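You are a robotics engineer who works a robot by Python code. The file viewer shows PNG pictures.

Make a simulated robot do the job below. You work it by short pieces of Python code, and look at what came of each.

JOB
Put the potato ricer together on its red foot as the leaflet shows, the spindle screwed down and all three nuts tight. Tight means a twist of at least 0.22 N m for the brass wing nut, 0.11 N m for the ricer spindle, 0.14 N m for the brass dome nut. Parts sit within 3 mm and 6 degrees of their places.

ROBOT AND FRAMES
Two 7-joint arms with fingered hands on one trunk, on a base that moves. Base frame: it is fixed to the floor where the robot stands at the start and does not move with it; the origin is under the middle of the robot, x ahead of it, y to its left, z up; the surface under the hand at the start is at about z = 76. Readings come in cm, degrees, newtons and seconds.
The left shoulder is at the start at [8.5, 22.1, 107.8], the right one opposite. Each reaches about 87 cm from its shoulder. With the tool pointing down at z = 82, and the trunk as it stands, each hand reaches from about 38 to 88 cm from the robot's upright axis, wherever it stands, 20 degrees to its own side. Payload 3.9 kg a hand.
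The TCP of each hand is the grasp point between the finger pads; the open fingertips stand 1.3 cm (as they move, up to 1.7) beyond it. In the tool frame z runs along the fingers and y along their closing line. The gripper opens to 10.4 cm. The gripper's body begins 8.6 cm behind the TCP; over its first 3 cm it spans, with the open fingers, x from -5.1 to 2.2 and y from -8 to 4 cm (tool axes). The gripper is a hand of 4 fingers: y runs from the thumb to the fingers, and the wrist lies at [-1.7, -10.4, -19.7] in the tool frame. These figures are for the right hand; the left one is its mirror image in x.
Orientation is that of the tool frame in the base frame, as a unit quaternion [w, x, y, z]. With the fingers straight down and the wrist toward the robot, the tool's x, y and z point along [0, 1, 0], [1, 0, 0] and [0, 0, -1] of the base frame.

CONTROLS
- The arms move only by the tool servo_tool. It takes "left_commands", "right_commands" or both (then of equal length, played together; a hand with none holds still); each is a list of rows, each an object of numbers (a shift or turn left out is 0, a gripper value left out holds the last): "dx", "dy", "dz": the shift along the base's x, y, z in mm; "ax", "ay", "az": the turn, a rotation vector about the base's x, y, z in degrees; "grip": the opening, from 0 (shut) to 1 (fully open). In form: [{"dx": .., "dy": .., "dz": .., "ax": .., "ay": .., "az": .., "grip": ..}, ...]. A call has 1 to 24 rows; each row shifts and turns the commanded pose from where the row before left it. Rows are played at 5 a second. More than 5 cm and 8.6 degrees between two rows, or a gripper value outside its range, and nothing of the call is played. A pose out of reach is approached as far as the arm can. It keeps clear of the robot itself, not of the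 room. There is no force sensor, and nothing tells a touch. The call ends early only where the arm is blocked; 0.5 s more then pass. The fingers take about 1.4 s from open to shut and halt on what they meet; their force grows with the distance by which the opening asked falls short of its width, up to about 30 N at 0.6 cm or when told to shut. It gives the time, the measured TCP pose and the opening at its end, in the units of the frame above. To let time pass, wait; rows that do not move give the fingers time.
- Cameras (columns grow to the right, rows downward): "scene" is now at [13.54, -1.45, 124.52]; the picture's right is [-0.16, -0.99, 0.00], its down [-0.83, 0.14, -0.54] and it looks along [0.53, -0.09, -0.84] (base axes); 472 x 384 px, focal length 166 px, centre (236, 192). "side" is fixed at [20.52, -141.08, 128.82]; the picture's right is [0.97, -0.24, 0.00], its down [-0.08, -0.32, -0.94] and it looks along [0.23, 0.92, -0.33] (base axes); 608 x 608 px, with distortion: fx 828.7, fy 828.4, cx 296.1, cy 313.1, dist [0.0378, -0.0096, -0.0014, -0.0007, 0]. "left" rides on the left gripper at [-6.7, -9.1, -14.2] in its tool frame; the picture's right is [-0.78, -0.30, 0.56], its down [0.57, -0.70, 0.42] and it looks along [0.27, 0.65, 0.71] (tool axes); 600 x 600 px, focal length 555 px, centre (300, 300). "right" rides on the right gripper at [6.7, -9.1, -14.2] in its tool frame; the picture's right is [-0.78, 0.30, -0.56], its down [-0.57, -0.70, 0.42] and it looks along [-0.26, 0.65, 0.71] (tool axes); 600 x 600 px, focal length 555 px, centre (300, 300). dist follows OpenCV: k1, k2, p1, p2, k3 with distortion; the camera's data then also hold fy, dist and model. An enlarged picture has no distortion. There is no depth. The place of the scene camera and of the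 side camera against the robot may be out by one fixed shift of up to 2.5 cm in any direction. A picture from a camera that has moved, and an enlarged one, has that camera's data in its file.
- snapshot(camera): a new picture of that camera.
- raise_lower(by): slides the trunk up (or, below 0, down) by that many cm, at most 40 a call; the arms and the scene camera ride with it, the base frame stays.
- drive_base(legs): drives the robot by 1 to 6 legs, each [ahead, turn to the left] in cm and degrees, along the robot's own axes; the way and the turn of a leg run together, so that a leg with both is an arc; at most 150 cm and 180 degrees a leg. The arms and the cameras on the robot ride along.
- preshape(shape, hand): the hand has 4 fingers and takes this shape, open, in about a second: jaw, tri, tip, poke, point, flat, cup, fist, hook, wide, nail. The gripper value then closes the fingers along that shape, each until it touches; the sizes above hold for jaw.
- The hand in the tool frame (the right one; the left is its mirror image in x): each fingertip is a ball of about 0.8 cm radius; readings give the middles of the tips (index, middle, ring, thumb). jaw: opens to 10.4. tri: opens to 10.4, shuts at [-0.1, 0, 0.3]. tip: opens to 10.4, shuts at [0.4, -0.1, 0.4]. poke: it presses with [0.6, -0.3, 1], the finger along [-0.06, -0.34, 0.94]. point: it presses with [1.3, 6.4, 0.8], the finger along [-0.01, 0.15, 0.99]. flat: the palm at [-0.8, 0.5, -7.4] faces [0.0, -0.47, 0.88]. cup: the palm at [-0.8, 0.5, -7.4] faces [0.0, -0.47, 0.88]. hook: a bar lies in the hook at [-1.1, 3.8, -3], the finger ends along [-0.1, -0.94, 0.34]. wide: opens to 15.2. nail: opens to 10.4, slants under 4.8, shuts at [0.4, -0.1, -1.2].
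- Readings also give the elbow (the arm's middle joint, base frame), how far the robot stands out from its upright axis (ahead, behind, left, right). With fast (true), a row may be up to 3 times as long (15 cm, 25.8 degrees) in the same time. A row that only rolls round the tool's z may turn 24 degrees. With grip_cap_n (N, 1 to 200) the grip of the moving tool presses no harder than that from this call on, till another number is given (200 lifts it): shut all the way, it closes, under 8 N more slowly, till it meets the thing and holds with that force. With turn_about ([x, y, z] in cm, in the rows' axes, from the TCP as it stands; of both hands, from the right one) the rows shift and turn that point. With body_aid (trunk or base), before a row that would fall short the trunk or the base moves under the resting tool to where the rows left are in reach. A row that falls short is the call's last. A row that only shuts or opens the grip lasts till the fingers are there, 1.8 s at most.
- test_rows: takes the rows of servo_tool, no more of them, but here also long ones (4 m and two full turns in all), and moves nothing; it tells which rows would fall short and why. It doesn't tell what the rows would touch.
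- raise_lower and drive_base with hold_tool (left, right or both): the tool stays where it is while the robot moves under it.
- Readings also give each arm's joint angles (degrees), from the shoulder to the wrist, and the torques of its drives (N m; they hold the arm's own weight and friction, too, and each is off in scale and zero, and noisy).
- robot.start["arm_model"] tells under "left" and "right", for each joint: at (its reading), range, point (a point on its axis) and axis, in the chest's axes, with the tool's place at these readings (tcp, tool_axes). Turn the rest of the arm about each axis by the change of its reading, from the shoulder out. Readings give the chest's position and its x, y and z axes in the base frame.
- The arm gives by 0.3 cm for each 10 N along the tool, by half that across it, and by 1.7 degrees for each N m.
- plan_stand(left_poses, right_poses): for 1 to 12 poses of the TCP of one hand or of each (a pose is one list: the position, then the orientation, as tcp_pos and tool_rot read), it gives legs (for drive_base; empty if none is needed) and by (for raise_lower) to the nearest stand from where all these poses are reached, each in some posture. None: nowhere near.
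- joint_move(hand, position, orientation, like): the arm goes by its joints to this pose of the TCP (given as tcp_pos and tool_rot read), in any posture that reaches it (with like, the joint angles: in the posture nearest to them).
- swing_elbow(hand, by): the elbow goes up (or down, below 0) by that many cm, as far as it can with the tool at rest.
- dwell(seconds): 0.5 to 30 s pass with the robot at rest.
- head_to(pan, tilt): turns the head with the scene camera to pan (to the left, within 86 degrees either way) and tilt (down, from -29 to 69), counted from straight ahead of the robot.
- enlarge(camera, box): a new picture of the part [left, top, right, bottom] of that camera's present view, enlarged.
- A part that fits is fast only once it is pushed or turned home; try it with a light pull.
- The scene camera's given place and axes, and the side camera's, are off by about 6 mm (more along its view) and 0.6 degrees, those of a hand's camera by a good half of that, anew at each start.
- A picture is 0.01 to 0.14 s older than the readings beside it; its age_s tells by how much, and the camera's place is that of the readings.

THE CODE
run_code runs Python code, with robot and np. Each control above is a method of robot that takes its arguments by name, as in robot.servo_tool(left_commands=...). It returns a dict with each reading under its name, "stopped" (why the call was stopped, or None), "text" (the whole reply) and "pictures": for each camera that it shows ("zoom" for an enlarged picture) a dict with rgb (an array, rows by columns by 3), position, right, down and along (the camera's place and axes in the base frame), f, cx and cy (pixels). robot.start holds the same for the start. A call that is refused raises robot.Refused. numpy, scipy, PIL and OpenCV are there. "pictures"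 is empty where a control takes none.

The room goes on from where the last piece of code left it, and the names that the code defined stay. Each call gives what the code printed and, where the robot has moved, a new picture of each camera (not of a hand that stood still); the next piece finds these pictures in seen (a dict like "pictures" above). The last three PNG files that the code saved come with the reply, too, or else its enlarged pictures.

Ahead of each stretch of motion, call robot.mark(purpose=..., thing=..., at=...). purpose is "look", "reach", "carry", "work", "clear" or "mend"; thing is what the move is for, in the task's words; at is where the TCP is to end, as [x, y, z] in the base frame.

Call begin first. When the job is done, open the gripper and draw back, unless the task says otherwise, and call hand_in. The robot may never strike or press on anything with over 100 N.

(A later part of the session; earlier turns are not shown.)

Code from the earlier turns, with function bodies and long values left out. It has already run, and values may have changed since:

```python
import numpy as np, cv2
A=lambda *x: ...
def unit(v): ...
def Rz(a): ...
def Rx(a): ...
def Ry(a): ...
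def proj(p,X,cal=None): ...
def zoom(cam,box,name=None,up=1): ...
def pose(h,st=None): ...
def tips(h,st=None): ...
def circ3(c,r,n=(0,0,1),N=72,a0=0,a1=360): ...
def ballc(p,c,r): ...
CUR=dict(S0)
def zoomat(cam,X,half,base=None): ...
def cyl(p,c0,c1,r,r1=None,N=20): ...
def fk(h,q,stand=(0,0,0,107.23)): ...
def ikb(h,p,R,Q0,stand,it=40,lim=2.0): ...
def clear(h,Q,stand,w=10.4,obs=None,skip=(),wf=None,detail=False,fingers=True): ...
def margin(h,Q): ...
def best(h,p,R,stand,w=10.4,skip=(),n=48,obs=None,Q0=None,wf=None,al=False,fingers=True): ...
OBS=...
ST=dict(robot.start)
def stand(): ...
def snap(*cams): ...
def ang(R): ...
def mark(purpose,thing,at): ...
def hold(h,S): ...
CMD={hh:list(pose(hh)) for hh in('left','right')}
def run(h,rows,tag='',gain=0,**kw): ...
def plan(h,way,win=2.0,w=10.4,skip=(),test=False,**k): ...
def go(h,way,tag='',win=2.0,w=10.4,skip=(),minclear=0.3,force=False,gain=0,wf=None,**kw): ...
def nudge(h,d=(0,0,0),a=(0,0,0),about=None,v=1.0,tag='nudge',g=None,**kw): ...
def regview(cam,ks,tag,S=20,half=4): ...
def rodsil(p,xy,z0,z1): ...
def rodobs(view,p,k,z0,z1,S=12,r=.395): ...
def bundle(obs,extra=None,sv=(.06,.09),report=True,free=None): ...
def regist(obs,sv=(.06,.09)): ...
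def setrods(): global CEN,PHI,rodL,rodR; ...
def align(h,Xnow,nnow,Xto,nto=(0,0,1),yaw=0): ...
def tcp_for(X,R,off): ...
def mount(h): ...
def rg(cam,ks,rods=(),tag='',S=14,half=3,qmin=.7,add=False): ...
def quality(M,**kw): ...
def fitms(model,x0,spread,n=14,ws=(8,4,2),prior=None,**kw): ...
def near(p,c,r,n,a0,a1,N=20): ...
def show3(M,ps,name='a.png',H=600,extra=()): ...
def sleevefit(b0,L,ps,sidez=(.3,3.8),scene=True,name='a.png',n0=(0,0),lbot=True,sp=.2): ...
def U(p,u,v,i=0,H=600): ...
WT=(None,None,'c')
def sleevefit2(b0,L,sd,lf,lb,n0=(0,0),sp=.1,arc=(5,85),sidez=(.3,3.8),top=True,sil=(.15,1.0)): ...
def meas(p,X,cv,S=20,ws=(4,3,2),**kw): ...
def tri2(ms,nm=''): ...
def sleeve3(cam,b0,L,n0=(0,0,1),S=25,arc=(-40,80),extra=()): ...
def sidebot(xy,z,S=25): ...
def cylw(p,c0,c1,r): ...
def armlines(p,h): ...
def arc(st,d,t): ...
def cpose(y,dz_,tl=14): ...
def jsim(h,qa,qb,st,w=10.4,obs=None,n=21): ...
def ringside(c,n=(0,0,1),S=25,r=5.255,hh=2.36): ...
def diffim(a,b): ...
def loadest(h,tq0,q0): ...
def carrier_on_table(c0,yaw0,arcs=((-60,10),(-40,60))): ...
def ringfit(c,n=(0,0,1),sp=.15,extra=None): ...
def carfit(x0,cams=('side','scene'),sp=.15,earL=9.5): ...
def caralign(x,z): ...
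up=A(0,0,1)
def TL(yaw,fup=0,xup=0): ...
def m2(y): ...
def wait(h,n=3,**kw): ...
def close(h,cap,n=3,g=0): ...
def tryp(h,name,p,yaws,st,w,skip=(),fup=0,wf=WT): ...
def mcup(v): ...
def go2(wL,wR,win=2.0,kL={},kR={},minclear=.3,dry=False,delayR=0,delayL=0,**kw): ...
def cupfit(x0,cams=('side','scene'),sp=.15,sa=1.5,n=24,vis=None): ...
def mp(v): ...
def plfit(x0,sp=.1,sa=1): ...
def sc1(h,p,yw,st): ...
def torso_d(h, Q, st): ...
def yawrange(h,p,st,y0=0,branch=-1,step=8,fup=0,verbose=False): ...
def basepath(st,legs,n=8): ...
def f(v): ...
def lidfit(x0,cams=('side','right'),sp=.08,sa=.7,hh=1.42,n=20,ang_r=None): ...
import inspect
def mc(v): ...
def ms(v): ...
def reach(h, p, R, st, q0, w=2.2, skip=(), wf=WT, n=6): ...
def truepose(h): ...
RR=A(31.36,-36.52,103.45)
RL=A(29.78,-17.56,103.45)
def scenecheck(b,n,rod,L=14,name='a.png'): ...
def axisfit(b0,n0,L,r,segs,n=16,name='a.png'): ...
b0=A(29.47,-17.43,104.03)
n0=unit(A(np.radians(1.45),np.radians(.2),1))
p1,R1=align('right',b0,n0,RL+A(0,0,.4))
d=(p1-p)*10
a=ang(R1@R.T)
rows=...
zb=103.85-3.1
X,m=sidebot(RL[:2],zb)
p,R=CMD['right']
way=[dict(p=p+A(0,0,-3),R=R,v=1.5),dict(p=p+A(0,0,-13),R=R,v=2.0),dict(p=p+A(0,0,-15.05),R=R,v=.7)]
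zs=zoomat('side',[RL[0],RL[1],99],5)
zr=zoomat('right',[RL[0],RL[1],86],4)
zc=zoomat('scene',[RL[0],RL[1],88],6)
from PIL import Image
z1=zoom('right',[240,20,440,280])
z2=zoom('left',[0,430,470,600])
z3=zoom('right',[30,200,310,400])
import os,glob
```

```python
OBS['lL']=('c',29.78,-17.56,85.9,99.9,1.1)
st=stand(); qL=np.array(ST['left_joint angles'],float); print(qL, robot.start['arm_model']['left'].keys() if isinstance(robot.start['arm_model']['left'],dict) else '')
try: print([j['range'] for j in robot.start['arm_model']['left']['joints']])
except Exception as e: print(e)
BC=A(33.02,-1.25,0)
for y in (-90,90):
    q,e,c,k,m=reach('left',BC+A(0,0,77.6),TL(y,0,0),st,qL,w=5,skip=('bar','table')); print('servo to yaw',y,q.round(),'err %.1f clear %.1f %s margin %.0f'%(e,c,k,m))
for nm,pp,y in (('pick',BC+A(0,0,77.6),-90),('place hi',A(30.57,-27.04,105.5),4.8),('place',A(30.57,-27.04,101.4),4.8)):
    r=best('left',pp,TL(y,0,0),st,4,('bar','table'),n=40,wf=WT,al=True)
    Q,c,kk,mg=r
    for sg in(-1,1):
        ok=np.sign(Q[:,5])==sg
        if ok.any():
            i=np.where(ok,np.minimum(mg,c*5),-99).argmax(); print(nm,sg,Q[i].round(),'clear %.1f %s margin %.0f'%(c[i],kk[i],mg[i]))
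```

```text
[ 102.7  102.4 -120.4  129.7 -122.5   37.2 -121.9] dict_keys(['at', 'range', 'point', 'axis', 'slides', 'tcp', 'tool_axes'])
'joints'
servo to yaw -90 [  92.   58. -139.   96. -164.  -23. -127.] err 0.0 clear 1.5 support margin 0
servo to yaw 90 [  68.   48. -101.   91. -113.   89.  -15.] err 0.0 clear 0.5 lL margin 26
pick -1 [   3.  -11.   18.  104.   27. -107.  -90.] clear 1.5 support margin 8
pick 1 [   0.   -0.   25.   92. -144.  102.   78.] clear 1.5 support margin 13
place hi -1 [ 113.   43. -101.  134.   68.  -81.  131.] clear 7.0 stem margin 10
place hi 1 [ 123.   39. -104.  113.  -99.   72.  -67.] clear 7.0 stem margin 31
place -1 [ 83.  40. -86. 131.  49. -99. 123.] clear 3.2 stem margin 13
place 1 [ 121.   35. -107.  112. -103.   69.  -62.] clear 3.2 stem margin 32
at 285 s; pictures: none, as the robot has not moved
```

```python
print(robot.start['arm_model']['left']['range'])
def trows(h,poses,p0=None,maxa=90,show_=True):
    p,R=p0 or CMD[h]; rows=[]; idx=[]
    for i,(pp,yaw,*rest) in enumerate(poses):
        fup=rest[0] if rest else 0
        if i==0: y0=trows.y0[h]
        n=max(1,int(np.ceil(abs(yaw-y0)/maxa)))
        pa=p.copy()
        for k in range(1,n+1):
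            q=pa+(A(*pp)-pa)*k/n; Rn=TL(y0+(yaw-y0)*k/n,fup,0); a=ang(Rn@R.T); d=(q-p)*10
            rows.append(dict(dx=d[0],dy=d[1],dz=d[2],ax=a[0],ay=a[1],az=a[2])); p,R=q,Rn; idx.append(i)
        y0=yaw
    t=robot.test_rows(**{h+'_commands':rows})['text']
    if show_: print(len(rows),idx,t.split('\n')[0][:400])
    return t
trows.y0={'left':-14.7,'right':75}
def simseq(h,poses,q0,y0,st,w=4,skip=(),wf=WT,step=3,da=10,obs=None):
    q=np.array(q0,float); p=fk(h,q,st)[0]; f0=0
    for pp,yaw,*rest in poses:
        fup=rest[0] if rest else 0
        n=int(max(1,np.linalg.norm(A(*pp)-p)/step,abs(yaw-y0)/da)); Q=[]; E=[]
        for k in range(1,n+1):
            qq,e=ikb(h,p+(A(*pp)-p)*k/n,TL(y0+(yaw-y0)*k/n,f0+(fup-f0)*k/n,0),q,st,lim=.5); q=qq[0]; Q.append(q); E.append(e[0])
        c,kk=clear(h,Q,st,w,obs,skip,wf); i=c.argmin()
        print('  ',np.round(pp,1),yaw,q.round(),'err %.1f clear %.1f %s margin %.0f'%(max(E),c[i],kk[i],margin(h,Q).min()))
        p=A(*pp); y0=yaw; f0=fup
    return q
for yp in (70,110):
    seq=[((33,-1.3,88),yp),((33,-1.3,77.6),yp),((33,-1.3,107),yp-20),((30.57,-27.04,106),yp-85),((30.57,-27.04,101.4),yp-85),((30.57,-27.04,108),yp-85),((27,10,108),100),((24.1,37,88),180),((24.1,37,78),180),((24.1,37,90),180),((27,5,108),200),((31.36,-36.52,108),230)]
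    print('pick yaw',yp); simseq('left',seq,qL,-14.7,st,skip=('bar','table','support')); trows('left',seq)
```

```text
[[-66.0, 170.0], [-23.0, 147.0], [-147.0, 147.0], [2.0, 144.0], [-164.0, 164.0], [-115.0, 115.0], [-172.0, 172.0]]
pick yaw 70
   [33.  -1.3 88. ] 70 [  84.   60. -106.  112. -114.   90.  -26.] err 0.0 clear 3.5 rodL margin 11
   [33.  -1.3 77.6] 70 [  74.   49. -109.   99. -121.   83.  -23.] err 0.0 clear 1.7 lL margin 27
   [ 33.   -1.3 107. ] 50 [ 107.   83.  -99.  130. -104.   96.  -56.] err 0.0 clear 2.0 lL margin 14
   [ 30.6 -27.  106. ] -15 [ 107.   49.  -90.  118. -110.   71.  -88.] err 0.0 clear 1.9 rodL margin 14
   [ 30.6 -27.  101.4] -15 [ 104.   46.  -94.  118. -117.   69.  -84.] err 0.0 clear 3.2 stem margin 26
   [ 30.6 -27.  108. ] -15 [ 109.   51.  -89.  118. -107.   72.  -90.] err 0.0 clear 6.2 stem margin 26
   [ 27  10 108] 100 [ 106.   99. -104.  129.  -91.  111.  -27.] err 0.0 clear 3.9 rodL margin 4
   [24.1 37.  88. ] 180 [  75.   99. -126.   75.  -65.   82.  -15.] err 0.0 clear 8.4 support margin 6
   [24.1 37.  78. ] 180 [  61.   83. -128.   63.  -52.   71.  -19.] err 0.0 clear 1.7 support margin 19
   [24.1 37.  90. ] 180 [  79.  101. -127.   77.  -67.   85.  -15.] err 0.0 clear 3.3 support margin 19
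   [ 27   5 108] 200 [ 101.   97. -112.  110.  -47.   94.   51.] err 0.0 clear 10.6 support margin 18
   [ 31.4 -36.5 108. ] 230 [ 106.   34. -105.   79.  -24.   58.   97.] err 0.0 clear 3.4 rodR margin 25
13 [0, 1, 2, 3, 4, 5, 6, 6, 7, 8, 9, 10, 11] left hand would fall short: row 2, 3, 4, 5, 6, 7, 13 (row 2: the arm would meet the other arm; short by 10.7 cm and 2.0 degrees; another posture of the arm reaches the last pose; with body_aid the robot looks for a place from which the rows are in reach)
pick yaw 110
   [33.  -1.3 88. ] 110 [  80.   56. -102.   97.  -94.   96.   -4.] err 0.0 clear 3.6 rodL margin 11
   [33.  -1.3 77.6] 110 [  71.   46. -105.   83.  -99.   87.   -5.] err 0.0 clear 2.2 lL margin 22
   [ 33.   -1.3 107. ] 90 [100.  72. -95. 114. -89. 110. -24.] err 0.0 clear 2.0 lL margin 5
   [ 30.6 -27.  106. ] 25 [ 107.   35.  -88.  106. -103.   96.  -56.] err 0.0 clear 2.0 rodL margin 6
   [ 30.6 -27.  101.4] 25 [ 104.   32.  -91.  105. -107.   94.  -52.] err 0.0 clear 3.2 stem margin 21
   [ 30.6 -27.  108. ] 25 [ 108.   36.  -86.  106. -101.   97.  -57.] err 0.0 clear 6.0 rodL margin 18
   [ 27  10 108] 100 [ 99.  99. -97. 129. -92. 112. -27.] err 0.0 clear 3.5 rodL margin 3
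   [24.1 37.  88. ] 180 [  70.   99. -120.   75.  -66.   83.  -15.] err 0.0 clear 8.4 support margin 5
   [24.1 37.  78. ] 180 [  58.   84. -122.   63.  -56.   72.  -18.] err 0.0 clear 1.7 support margin 25
   [24.1 37.  90. ] 180 [  73.  102. -120.   77.  -68.   86.  -14.] err 0.0 clear 3.3 support margin 25
   [ 27   5 108] 200 [  95.   98. -105.  110.  -47.   95.   52.] err 0.0 clear 10.6 support margin 18
   [ 31.4 -36.5 108. ] 230 [ 103.   34. -100.   78.  -29.   60.  100.] err 0.0 clear 3.4 rodR margin 23
13 [0, 0, 1, 2, 3, 4, 5, 6, 7, 8, 9, 10, 11] left hand would fall short: row 2, 3, 4, 5, 6, 7, 8, 13 (row 2: the arm would meet the other arm; short by 2.4 cm and 30.0 degrees; another posture of the arm reaches the last pose; with body_aid the robot looks for a place from which the rows are in reach)
at 285 s; pictures: scene, side
```

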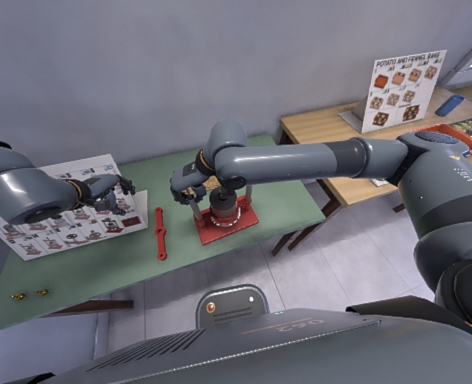

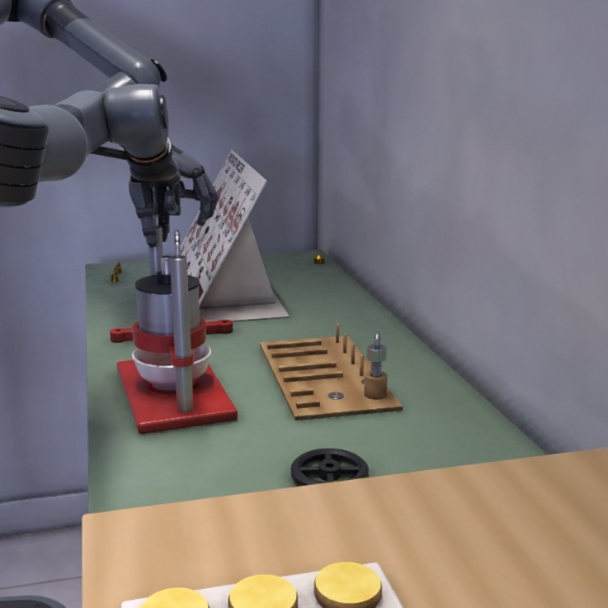

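```python
qR=np.array(ST['right_joint angles'],float)
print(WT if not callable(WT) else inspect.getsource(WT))
for y in (-45,-60,-80):
    print('w2 yaw',y)
    seq=[((29.6,-17.6,106),75),((52,-46,100),0),((53.69,-35.3,90),y),((53.69,-35.3,78.1),y),((53.69,-35.3,95),y),((40,-36,106),20),((31.36,-36.52,105),60)]
    simseq('right',seq,qR,75,st,w=2.5,skip=('table','board','rC','rD','lL','rodL'))
print('w1')
seq=[((29.6,-17.6,106),75),((60.1,-31.6,92),45),((60.1,-31.6,78.1),45),((60.1,-31.6,95),45),((29.78,-17.56,105),75)]
simseq('right',seq,qR,75,st,w=2.5,skip=('table','board','lL','rodL'))
```

```text
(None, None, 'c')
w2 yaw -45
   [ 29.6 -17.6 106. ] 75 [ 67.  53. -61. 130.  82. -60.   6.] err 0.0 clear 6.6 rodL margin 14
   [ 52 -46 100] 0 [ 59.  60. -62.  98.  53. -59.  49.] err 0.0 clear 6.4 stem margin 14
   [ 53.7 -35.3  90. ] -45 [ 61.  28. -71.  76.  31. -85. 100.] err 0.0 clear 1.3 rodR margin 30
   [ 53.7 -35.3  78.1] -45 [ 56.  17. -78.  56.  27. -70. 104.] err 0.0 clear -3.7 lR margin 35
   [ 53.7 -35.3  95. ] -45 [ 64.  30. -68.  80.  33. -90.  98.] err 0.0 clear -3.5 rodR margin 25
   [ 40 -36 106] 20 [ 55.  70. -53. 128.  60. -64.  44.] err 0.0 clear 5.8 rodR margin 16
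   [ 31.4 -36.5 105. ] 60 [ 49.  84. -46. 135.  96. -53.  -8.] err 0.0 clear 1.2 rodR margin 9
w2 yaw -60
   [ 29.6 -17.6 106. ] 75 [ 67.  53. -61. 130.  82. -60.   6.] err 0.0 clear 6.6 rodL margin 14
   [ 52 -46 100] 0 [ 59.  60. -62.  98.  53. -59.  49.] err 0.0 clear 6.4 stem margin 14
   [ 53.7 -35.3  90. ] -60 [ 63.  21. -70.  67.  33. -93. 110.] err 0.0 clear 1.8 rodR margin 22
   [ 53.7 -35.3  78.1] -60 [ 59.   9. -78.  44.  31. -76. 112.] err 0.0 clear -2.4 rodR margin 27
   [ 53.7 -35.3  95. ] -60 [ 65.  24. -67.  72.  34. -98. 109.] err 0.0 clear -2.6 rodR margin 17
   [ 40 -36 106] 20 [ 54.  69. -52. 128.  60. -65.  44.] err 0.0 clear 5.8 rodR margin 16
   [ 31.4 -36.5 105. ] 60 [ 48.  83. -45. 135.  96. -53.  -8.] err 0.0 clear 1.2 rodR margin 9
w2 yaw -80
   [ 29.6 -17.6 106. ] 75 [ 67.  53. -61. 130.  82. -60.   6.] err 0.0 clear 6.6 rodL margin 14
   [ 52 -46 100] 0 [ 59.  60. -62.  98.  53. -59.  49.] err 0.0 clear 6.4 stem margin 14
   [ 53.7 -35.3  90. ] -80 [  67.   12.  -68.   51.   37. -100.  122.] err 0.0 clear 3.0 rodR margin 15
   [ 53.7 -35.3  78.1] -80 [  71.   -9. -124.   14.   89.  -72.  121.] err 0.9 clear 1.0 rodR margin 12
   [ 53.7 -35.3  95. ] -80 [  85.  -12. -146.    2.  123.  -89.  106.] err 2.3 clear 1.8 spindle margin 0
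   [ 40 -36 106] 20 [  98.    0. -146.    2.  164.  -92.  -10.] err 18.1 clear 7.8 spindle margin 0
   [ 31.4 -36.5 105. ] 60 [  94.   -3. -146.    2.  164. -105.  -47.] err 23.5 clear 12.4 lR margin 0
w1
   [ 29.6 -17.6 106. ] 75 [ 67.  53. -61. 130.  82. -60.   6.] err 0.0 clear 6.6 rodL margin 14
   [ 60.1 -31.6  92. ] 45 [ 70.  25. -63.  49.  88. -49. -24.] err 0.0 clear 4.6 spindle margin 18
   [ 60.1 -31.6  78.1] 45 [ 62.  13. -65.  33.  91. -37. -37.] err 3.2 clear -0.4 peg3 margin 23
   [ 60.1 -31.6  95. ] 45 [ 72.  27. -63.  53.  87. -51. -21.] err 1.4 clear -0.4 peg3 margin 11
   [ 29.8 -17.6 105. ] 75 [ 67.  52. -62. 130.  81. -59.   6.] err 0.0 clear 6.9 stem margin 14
at 285 s; pictures: none, as the robot has not moved
```

```python
hold('right',None)
p,R=CMD['right']; pl_,Rl=CMD['left']
Rb=TL(105,0,0); bp=tcp_for(A(33.02,-1.25,77.2),Rb,A(.17,0,.35)); print(bp)
wR=[dict(p=p+A(0,0,7.6),R=R,v=3.5),dict(p=A(36,-21,107),R=R),dict(p=A(52,-38,99),R=TL(70,0,0))]
wL=[dict(p=A(34.5,0.5,94),R=TL(30,0,0)),dict(p=bp+A(0,.5,9),R=TL(90,0,0)),dict(p=bp+A(0,0,4.5),R=Rb)]
go2(wL,wR,kL=dict(w=5.2,wf=WT),kR=dict(w=3.7,wf=WT,skip=('lL',)),dry=True)
```

```text
[33.184 -1.206 77.55 ]
left sim: rows 17 min clear 1.9 rodL at row 15.0 end clear 2.0 lL min margin 11 max err 0.01 q end [  74.   51. -103.   92. -100.   91.   -7.] 
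right sim: rows 13 min clear 1.2 rodL at row 0.5 end clear 11.8 spindle min margin 13 max err 0.00 q end [ 67.  45. -56.  72. 103. -67. -46.] 
17 every row is in reach
at 285 s; pictures: scene, side
```

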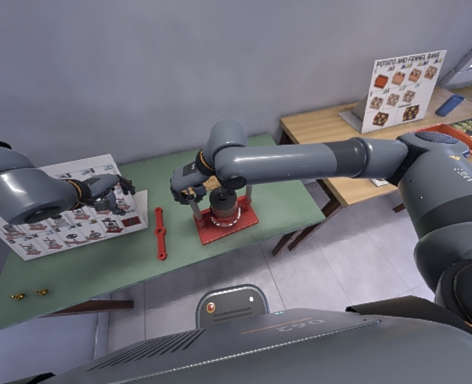

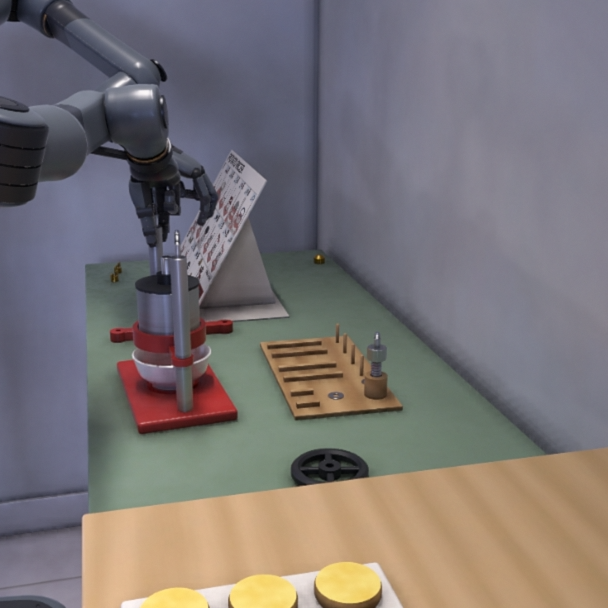

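```python
mark('clear','long sleeve',[52,-38,99])
run('right',[dict(grip=.36)],'open')
mark('reach','red cross bar',bp)
wL=[dict(p=A(34.8,1.0,94.5),R=TL(30,0,0)),dict(p=bp+A(0,1.0,8),R=Rb)]
go2(wL,wR,kL=dict(w=5.2,wf=WT),kR=dict(w=3.7,wf=WT,skip=('lL',)))
snap('side','left','scene','right')
print(ST['left_joint angles'],ST['left_elbow'])
pl_,Rl=pose('left'); W=pl_+Rl@A(1.7,-10.4,-19.7); print('wrist',W)
zs=zoomat('side',W,12); zc=zoomat('scene',W,14); zr=zoomat('right',W,12)
show3([(z,ballc(z,W,4.5)) for z in (zs,zc,zr)],[zs,zc,zr])
```

```text
[open] lag [-0.04  0.04  0.03] [-0.09  0.01 -0.09] w 3.82
left sim: rows 17 min clear 3.2 rodL at row 15.0 end clear 3.5 rodL min margin 11 max err 0.01 q end [  78.   56. -103.   97.  -98.   93.   -8.] 
right sim: rows 13 min clear 1.2 rodL at row 0.5 end clear 11.8 spindle min margin 13 max err 0.01 q end [ 67.  45. -56.  72. 103. -67. -46.] 
17 every row is in reach
   left lag [ 0.05 -0.05 -0.07] [ 0.1   0.13 -0.07] w 5.08
   right lag [ 0.09  0.   -0.01] [-0.13 -0.09  0.3 ] w 3.83
[78.7, 55.7, -103.6, 97.2, -97.8, 92.8, -7.6] [25.81, 15.89, 124.77]
wrist [ 34.311 -10.781 105.16 ]
at 290 s; pictures: scene, right, left, side, a.png
```

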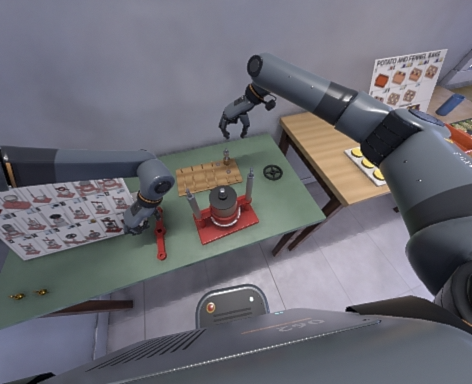

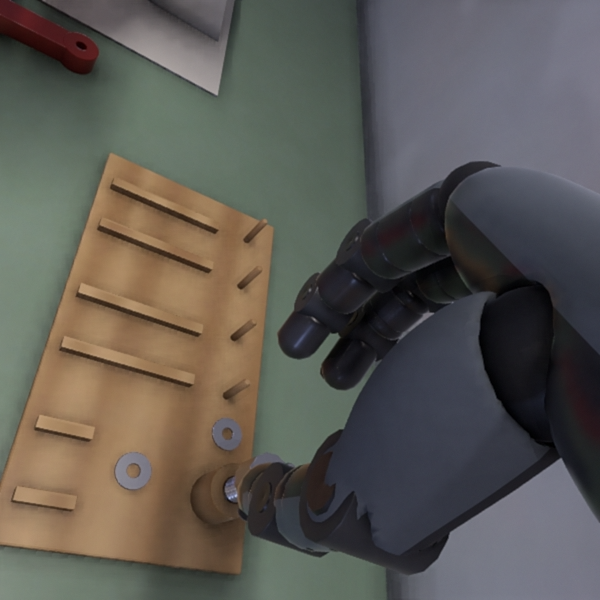

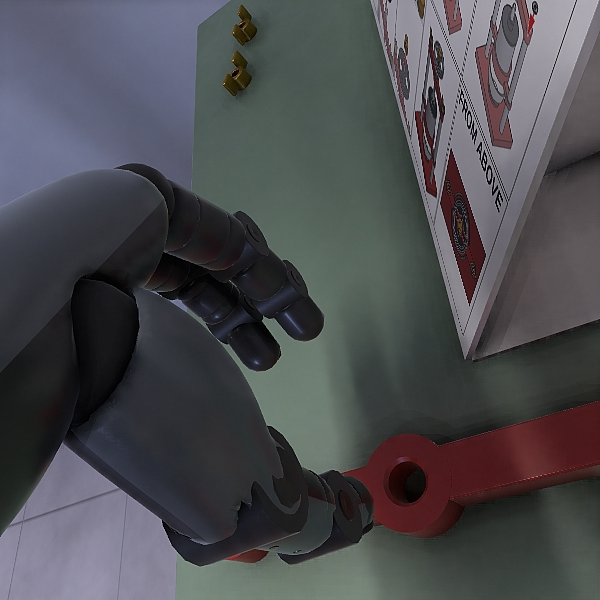

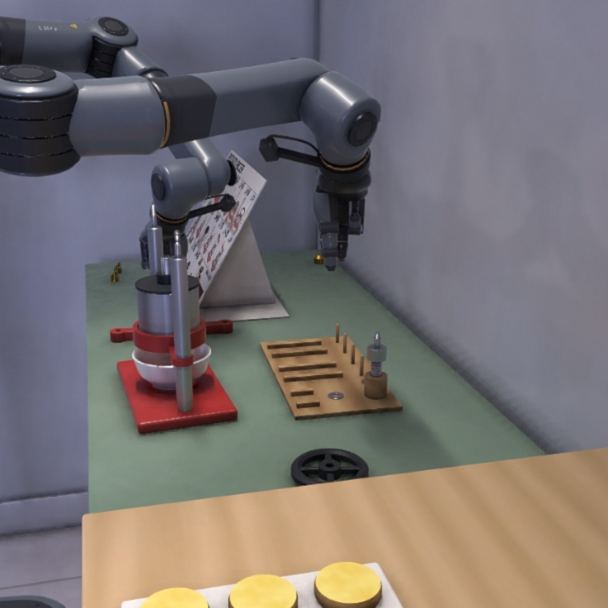

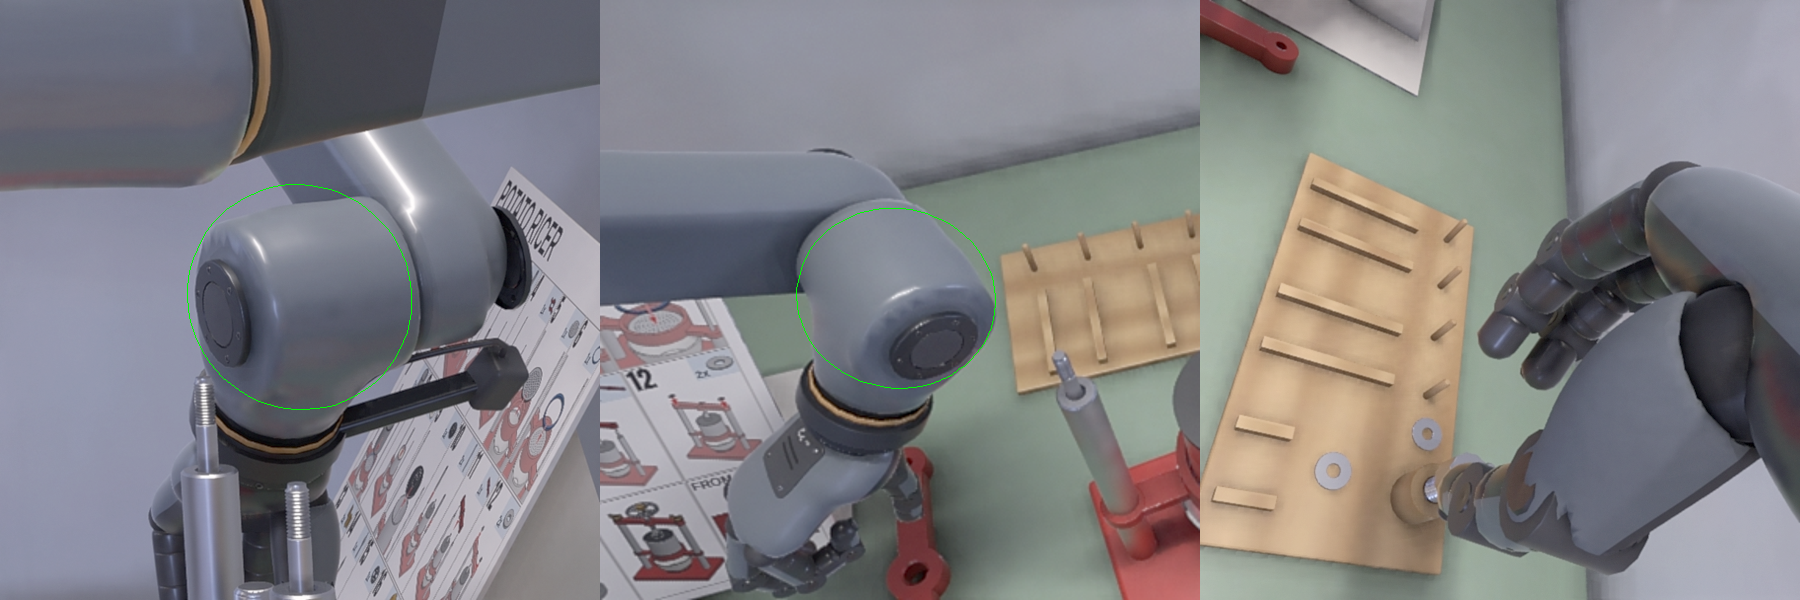

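```python
BCt=A(33.02,-1.25,77.85)
zl=zoomat('left',BCt,3.5); zc=zoomat('scene',BCt,6)
def mb(v):
    c=A(v[0],v[1],77.85)
    return [(zl,circ3(c,v[3],N=40)),(zl,circ3(c,v[2],N=16,a0=50,a1=130)),(zl,circ3(c,v[2],N=16,a0=230,a1=310))]
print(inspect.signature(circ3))
def arcw(c,r,a0,a1,N=16): t=np.radians(np.linspace(a0,a1,N)); return np.c_[c[0]+r*np.cos(t),c[1]+r*np.sin(t),np.full(N,c[2])]
def mb(v):
    c=A(v[0],v[1],77.85)
    return [(zl,arcw(c,v[3],0,360,40)),(zl,arcw(c,v[2],50,130)),(zl,arcw(c,v[2],235,305))]
x=fitms(mb,[33.02,-1.25,1.8,.95],[.1,.1,.08,.05],n=16)
show3(mb(x),[zl,zc],extra=[arcw(A(x[0],x[1],77.85),x[2],0,360,40)])
```

```text
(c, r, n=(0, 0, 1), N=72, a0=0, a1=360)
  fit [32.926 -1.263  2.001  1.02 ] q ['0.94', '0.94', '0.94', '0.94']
at 290 s; pictures: a.png
```

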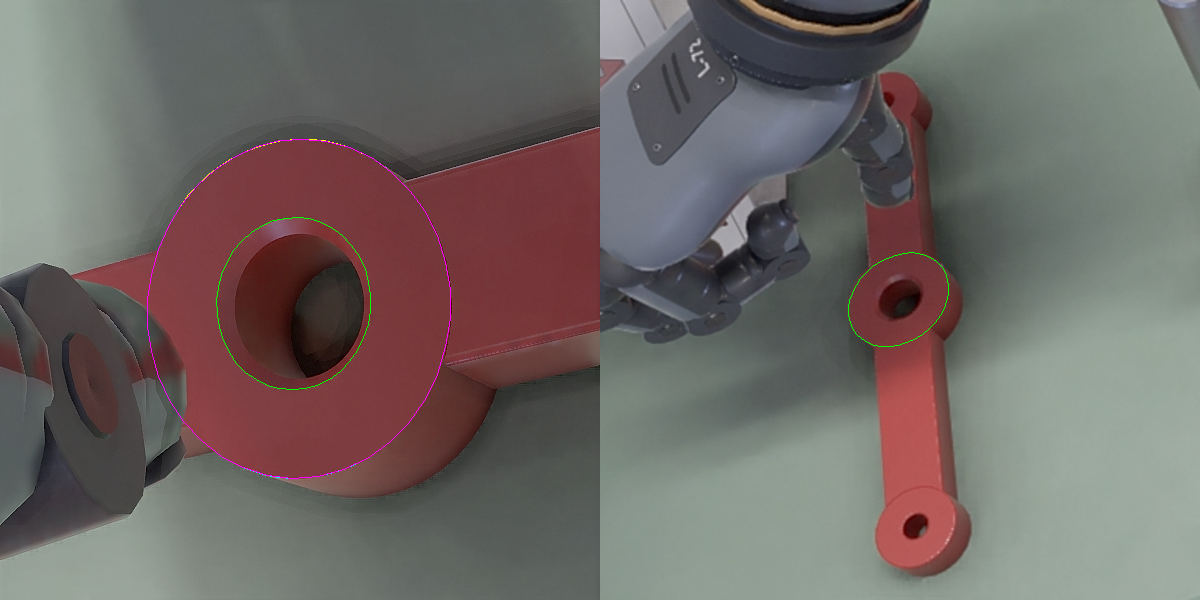

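```python
bp=A(33.10,-1.2,77.58)
go('left',[dict(p=bp+A(0,0,3.5),R=Rb,v=2.5,g=.56),dict(p=bp,R=Rb,v=1.5)],'down bar',w=5.8,wf=WT,skip=('bar','table'),win=.7)
close('left',20,n=4)
snap('side','left','scene')
pt,Rt=pose('left'); print(pt,'tips',((tips('left')-pt)@Rt).round(2),tips('left').round(2))
zl=zoomat('left',BCt,5); zc=zoomat('scene',BCt,13)
show3([],[zl,zc],extra=[arcw(A(32.95,-1.26,77.85),2,0,360,40),arcw(A(23.51,-1.21,77.85),.46,0,360),arcw(A(42.53,-1.29,77.85),.46,0,360)])
```

```text
sim: rows 5 min clear 1.7 lL at row 3.0 end clear 1.7 lL min margin 23 max err 0.01 q end [  71.   46. -105.   85. -101.   87.   -7.] 
  [down bar] lag [-0.02  0.02 -0.11] [ 0.24 -0.08 -0.18] w 5.7
  [close] lag [ 0.02  0.04 -0.12] [ 0.14 -0.21 -0.18] w 3.09
[33.12 -1.16 77.46] tips [[-0.97  2.32  0.34]
 [ 1.15  2.14  0.29]
 [ 2.98 -0.67 -6.07]
 [-0.01 -2.46  0.3 ]] [[33.47  1.33 77.13]
 [31.46  0.62 77.17]
 [30.39 -2.59 83.52]
 [33.76 -3.53 77.16]]
at 294 s; pictures: scene, left, side, a.png
```

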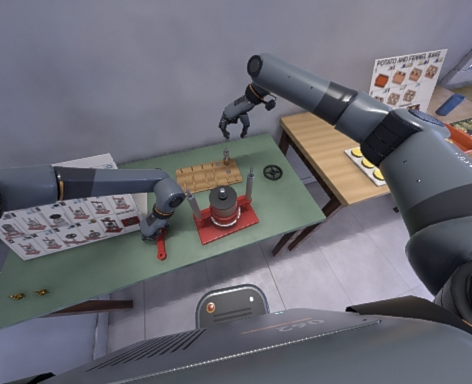

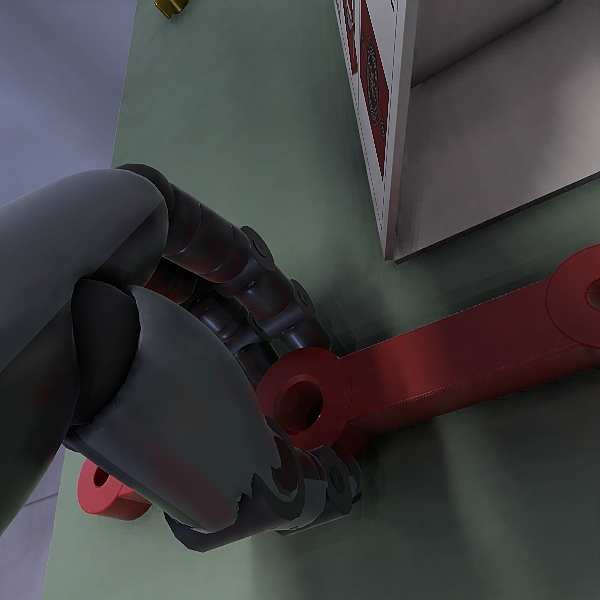

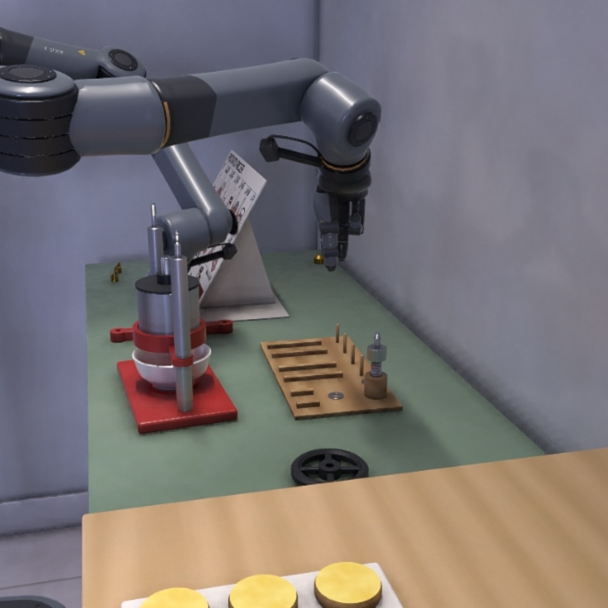

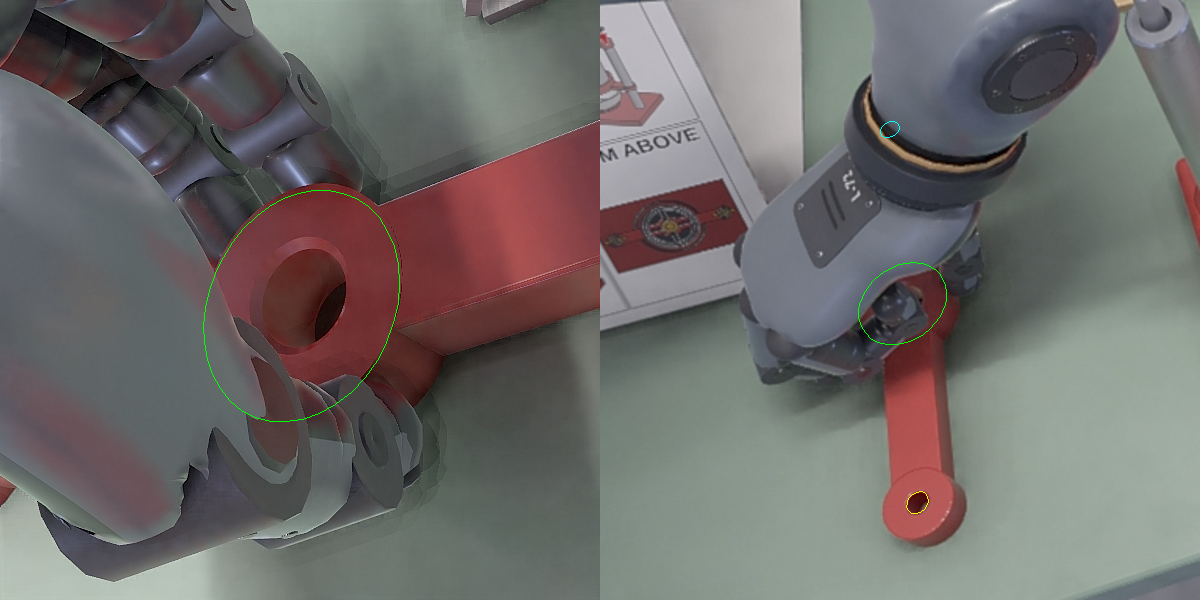

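```python
OBS.pop('bar')
mark('carry','red cross bar',[30.6,-27.0,105.6])
run('left',[dict(dz=3),dict(dz=7),dict(dz=10),dict(dz=10)],'lift bar')
snap('side','left','scene')
def barpts(v):
    """v: cx,cy,cz(top centre),yaw(deg of long axis),pitch,roll"""
    Rm=Rz(v[3])@Ry(-v[4])@Rx(v[5]); c=A(*v[:3]); return c,Rm
def bararc(c,Rm,s,r,z,a0=0,a1=360,N=30):
    t=np.radians(np.linspace(a0,a1,N)); return c+np.c_[s+r*np.cos(t),r*np.sin(t),np.full(N,z)]@Rm.T
def barline(c,Rm,s0,s1,y,z,N=14): return c+np.c_[np.linspace(s0,s1,N),np.full(N,y),np.full(N,z)]@Rm.T
def barall(v):
    c,Rm=barpts(v); return [bararc(c,Rm,s,r,z) for s,r in((-9.51,1.5),(0,2.0),(9.51,1.5)) for z in(0,-1.8)]+[bararc(c,Rm,s,.46,0) for s in(-9.51,9.51)]
v0=[32.95,-1.2,80.8,-.24,0,0]
zs=zoomat('side',v0[:3],13); zl=CUR['left']; zc=zoomat('scene',v0[:3],13)
show3([],[zs,zl,zc],extra=barall(v0))
```

```text
[lift bar] lag [ 0.08  0.11 -0.06] [ 0.03 -0.23 -0.07] w 2.9
at 295 s; pictures: scene, left, side, a.png
```

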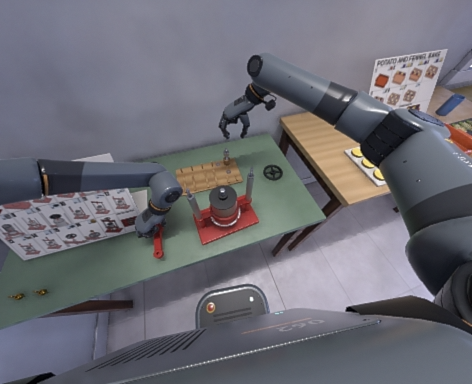

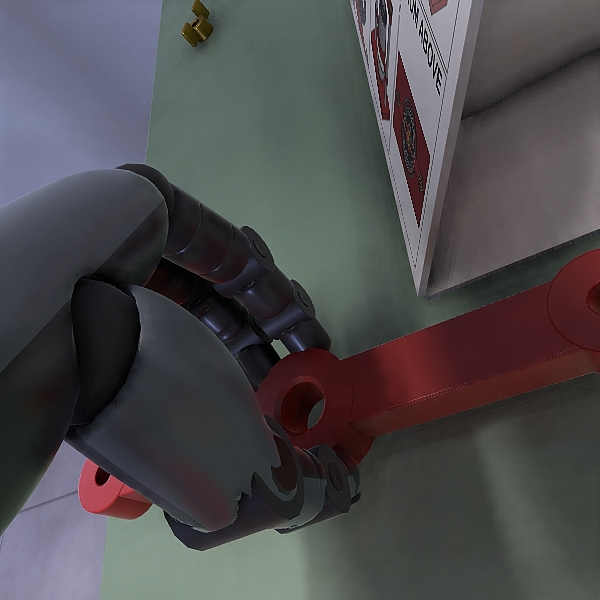

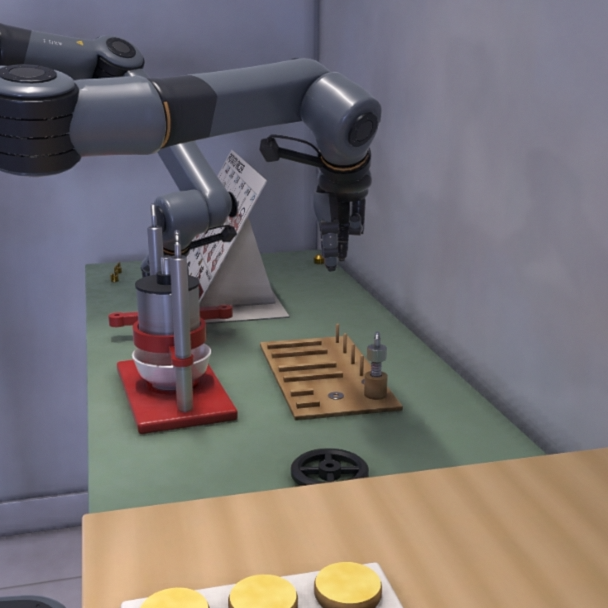

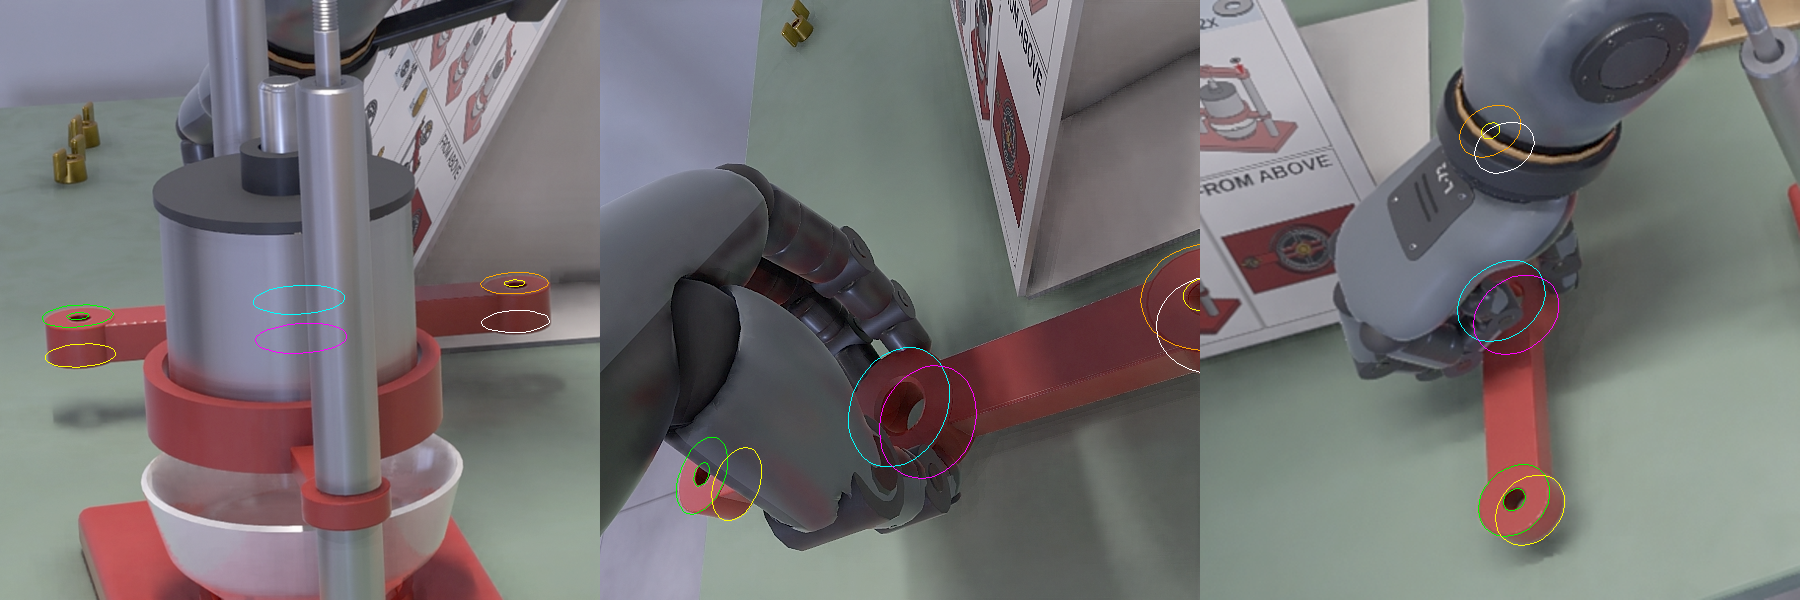

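```python
c,Rm=barpts(v0)
hold('left',[[*(c+Rm@A(s,0,-.9)),1.5] for s in np.linspace(-9.5,9.5,11)])
p,R=CMD['left']
p1,R1=align('left',c,up,A(30.57,-27.04,105.95),yaw=-85.0); print(p1)
way=[dict(p=p+A(0,.3,8),R=R),dict(p=A(33,-2,101),R=Rz(-25)@R),dict(p=A(32.5,-8,107.3),R=Rz(-48)@R),dict(p=p1+A(0.3,3,1.6),R=Rz(3)@R1),dict(p=p1,R=R1,v=1.5)]
rows,out=plan('left',way,w=3,wf=WT,test=True)
```

```text
[ 30.583 -27.189 105.73 ]
sim: rows 17 min clear 1.7 lL at row 0.5 end clear 7.0 rodL min margin 11 max err 0.00 q end [ 107.   36.  -88.  107. -105.   94.  -59.]  held: rodR 0.1@17.0, rodL 0.1@17.0, table 2.9@0.5
test: every row is in reach
at 295 s; pictures: scene, side
```

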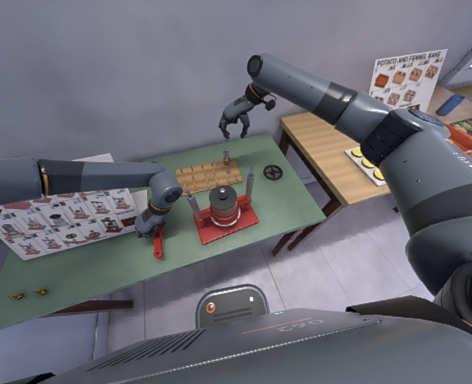

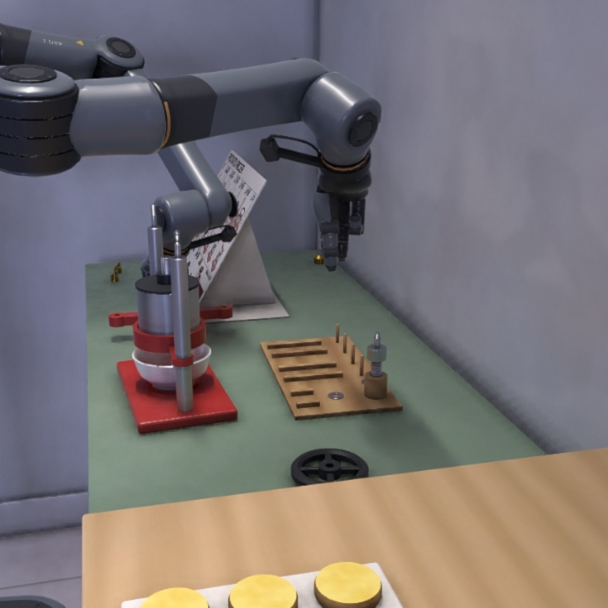

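```python
go('left',way,'bar over rods',w=3,wf=WT)
snap('side','left','scene','right')
v0=[30.57,-27.04,105.95,-85.24,0,0]
zs=zoomat('side',[30.6,-27,104.5],5); zl=CUR['left']; zc=zoomat('scene',v0[:3],13)
ex=barall(v0)+[circ3(RR,.3),circ3(RL,.3),circ3(RR-A(0,0,3.57),1.095),circ3(RL-A(0,0,3.57),1.095)]
show3([],[zs,zl,zc],extra=ex)
```

```text
sim: rows 17 min clear 1.7 lL at row 0.5 end clear 7.0 rodL min margin 11 max err 0.00 q end [ 107.   36.  -88.  107. -105.   94.  -59.]  held: rodR 0.1@17.0, rodL 0.1@17.0, table 2.9@0.5
  [bar over rods] lag [-0.09 -0.19 -0.13] [ 0.   -0.    0.11] w 2.91
at 299 s; pictures: scene, left, side, a.png
```

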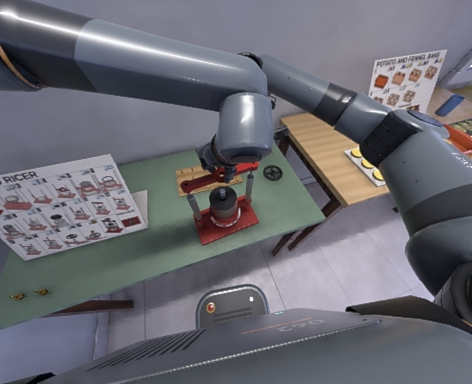

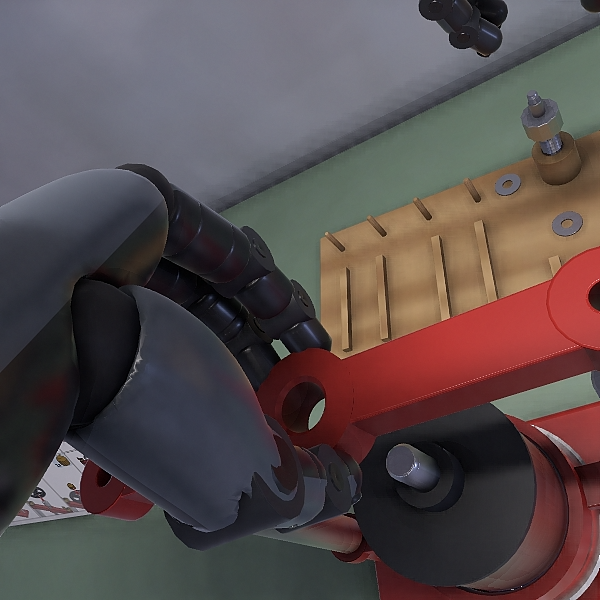

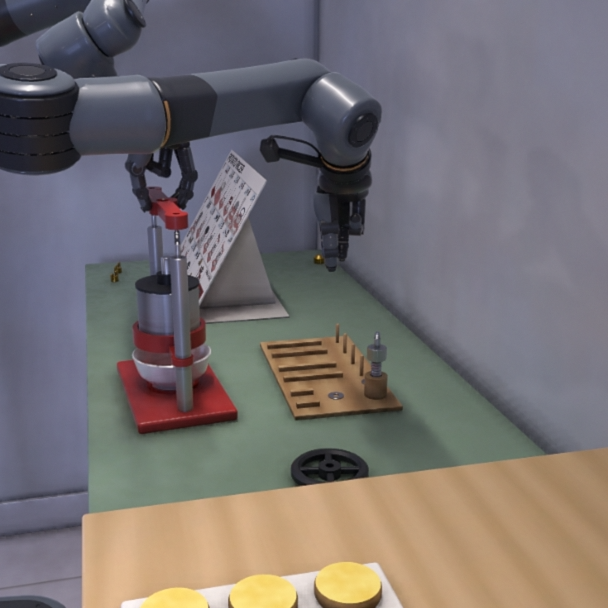

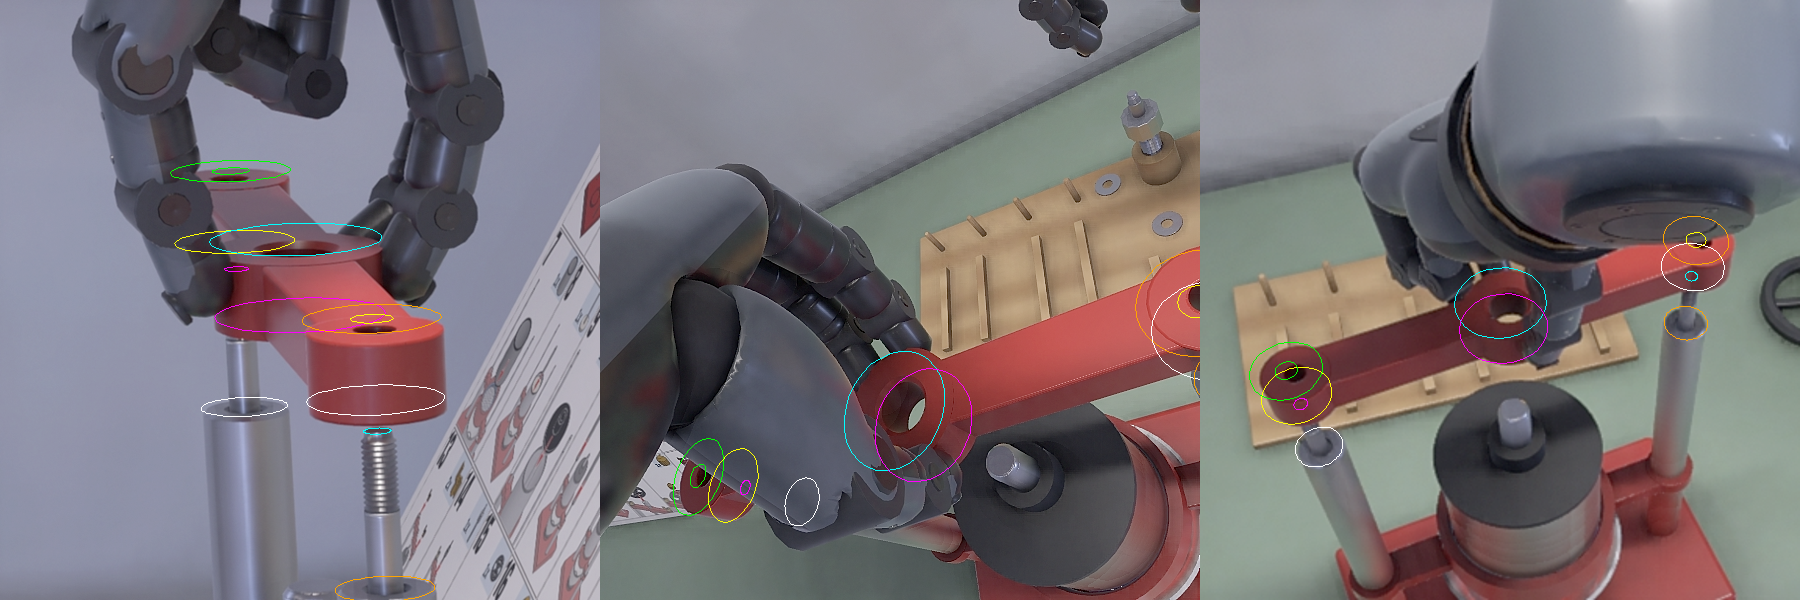

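```python
ob=rg('left',['w1','w2'],tag='bar over')
def barfit(v0,n=16,sp=1,useleft=True):
    c,Rm=barpts(v0); eL=c+Rm@A(-9.51,0,-.9); eR=c+Rm@A(9.51,0,-.9)
    zs=zoomat('side',c-A(0,0,1.2),4.5); zcl=zoomat('scene',eL-A(0,0,1),4); zcr=zoomat('scene',eR-A(0,0,1),4); zl=zoomat('left',c,4); zl2=zoomat('left',eR,4)
    def m(v):
        c,Rm=barpts(v); n=Rm[:,2]; L=c+Rm@A(-9.51,0,0); Rr=c+Rm@A(9.51,0,0); M=[]
        M+=[(zs,near(zs,Rr-n*1.8,1.48,n,-65,65,20)),(zs,bararc(c,Rm,9.51,.46,0)),(zs,near(zs,Rr,1.48,n,-70,70,20))]+[(zs,l) for l in cyl(zs,Rr-n*1.6,Rr-n*.2,1.5)]
        M+=[(zs,cyl(zs,L-n*.9,L-n*.15,1.5)[i]) for i in (SIDEI,)]+[(zs,near(zs,L,1.48,n,150,260,16))]
        M+=[(zcl,bararc(c,Rm,-9.51,.46,0)),(zcl,bararc(c,Rm,-9.51,1.5,0,80,230)),(zcl,bararc(c,Rm,-9.51,1.5,-1.8,230,310))]
        M+=[(zcr,bararc(c,Rm,9.51,1.5,-1.8,-110,-10)),(zcr,barline(c,Rm,4.5,8,-1.1,-1.8))]
        if useleft: M+=[(zl,bararc(c,Rm,0,1.02,0,-100,140)),(zl2,barline(c,Rm,3,8,1.1,0)),(zl2,barline(c,Rm,3,8,-1.1,-1.8)),(zl2,bararc(c,Rm,9.51,1.5,0,70,130,10))]
        return M
    x=fitms(m,v0,A(.08,.1,.08,.4,.4,1)*sp,n=n,prior=[1,1,1,5,5,5]); show3(m(x),[zs,zcl,zcr,zl,zl2],H=400)
    c,Rm=barpts(x); print('holes (bottom) - rods',c+Rm@A(-9.51,0,-1.8)-RL,c+Rm@A(9.51,0,-1.8)-RR); return x
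c,Rm=barpts(v0); zs=zoomat('side',c,4.5); print([proj(zs,l).mean(0) for l in cyl(zs,RL,RL+A(0,0,1),1.5)])
SIDEI=int(np.argmax([proj(zs,l).mean(0)[0] for l in cyl(zs,RL,RL+A(0,0,1),1.5)]))
x=barfit([30.55,-27.22,105.76,-85.1,0,0])
```

```text
left w1 [0.14 0.03 0.12] q1.0; w2 [0.17 0.01 0.12] q0.8;
  view left [ 0.025  0.061 -0.004 -0.092  0.054  0.076] worst 1.1 sigma
[array([302.639, 311.393]), array([182.193, 315.512])]
  fit [ 30.658 -27.304 105.631 -85.507   0.828   1.171] q ['0.46', '0.46', '0.46', '0.46']
holes (bottom) - rods [ 0.172 -0.287  0.244] [ 0.081 -0.287  0.519]
at 299 s; pictures: a.png
```

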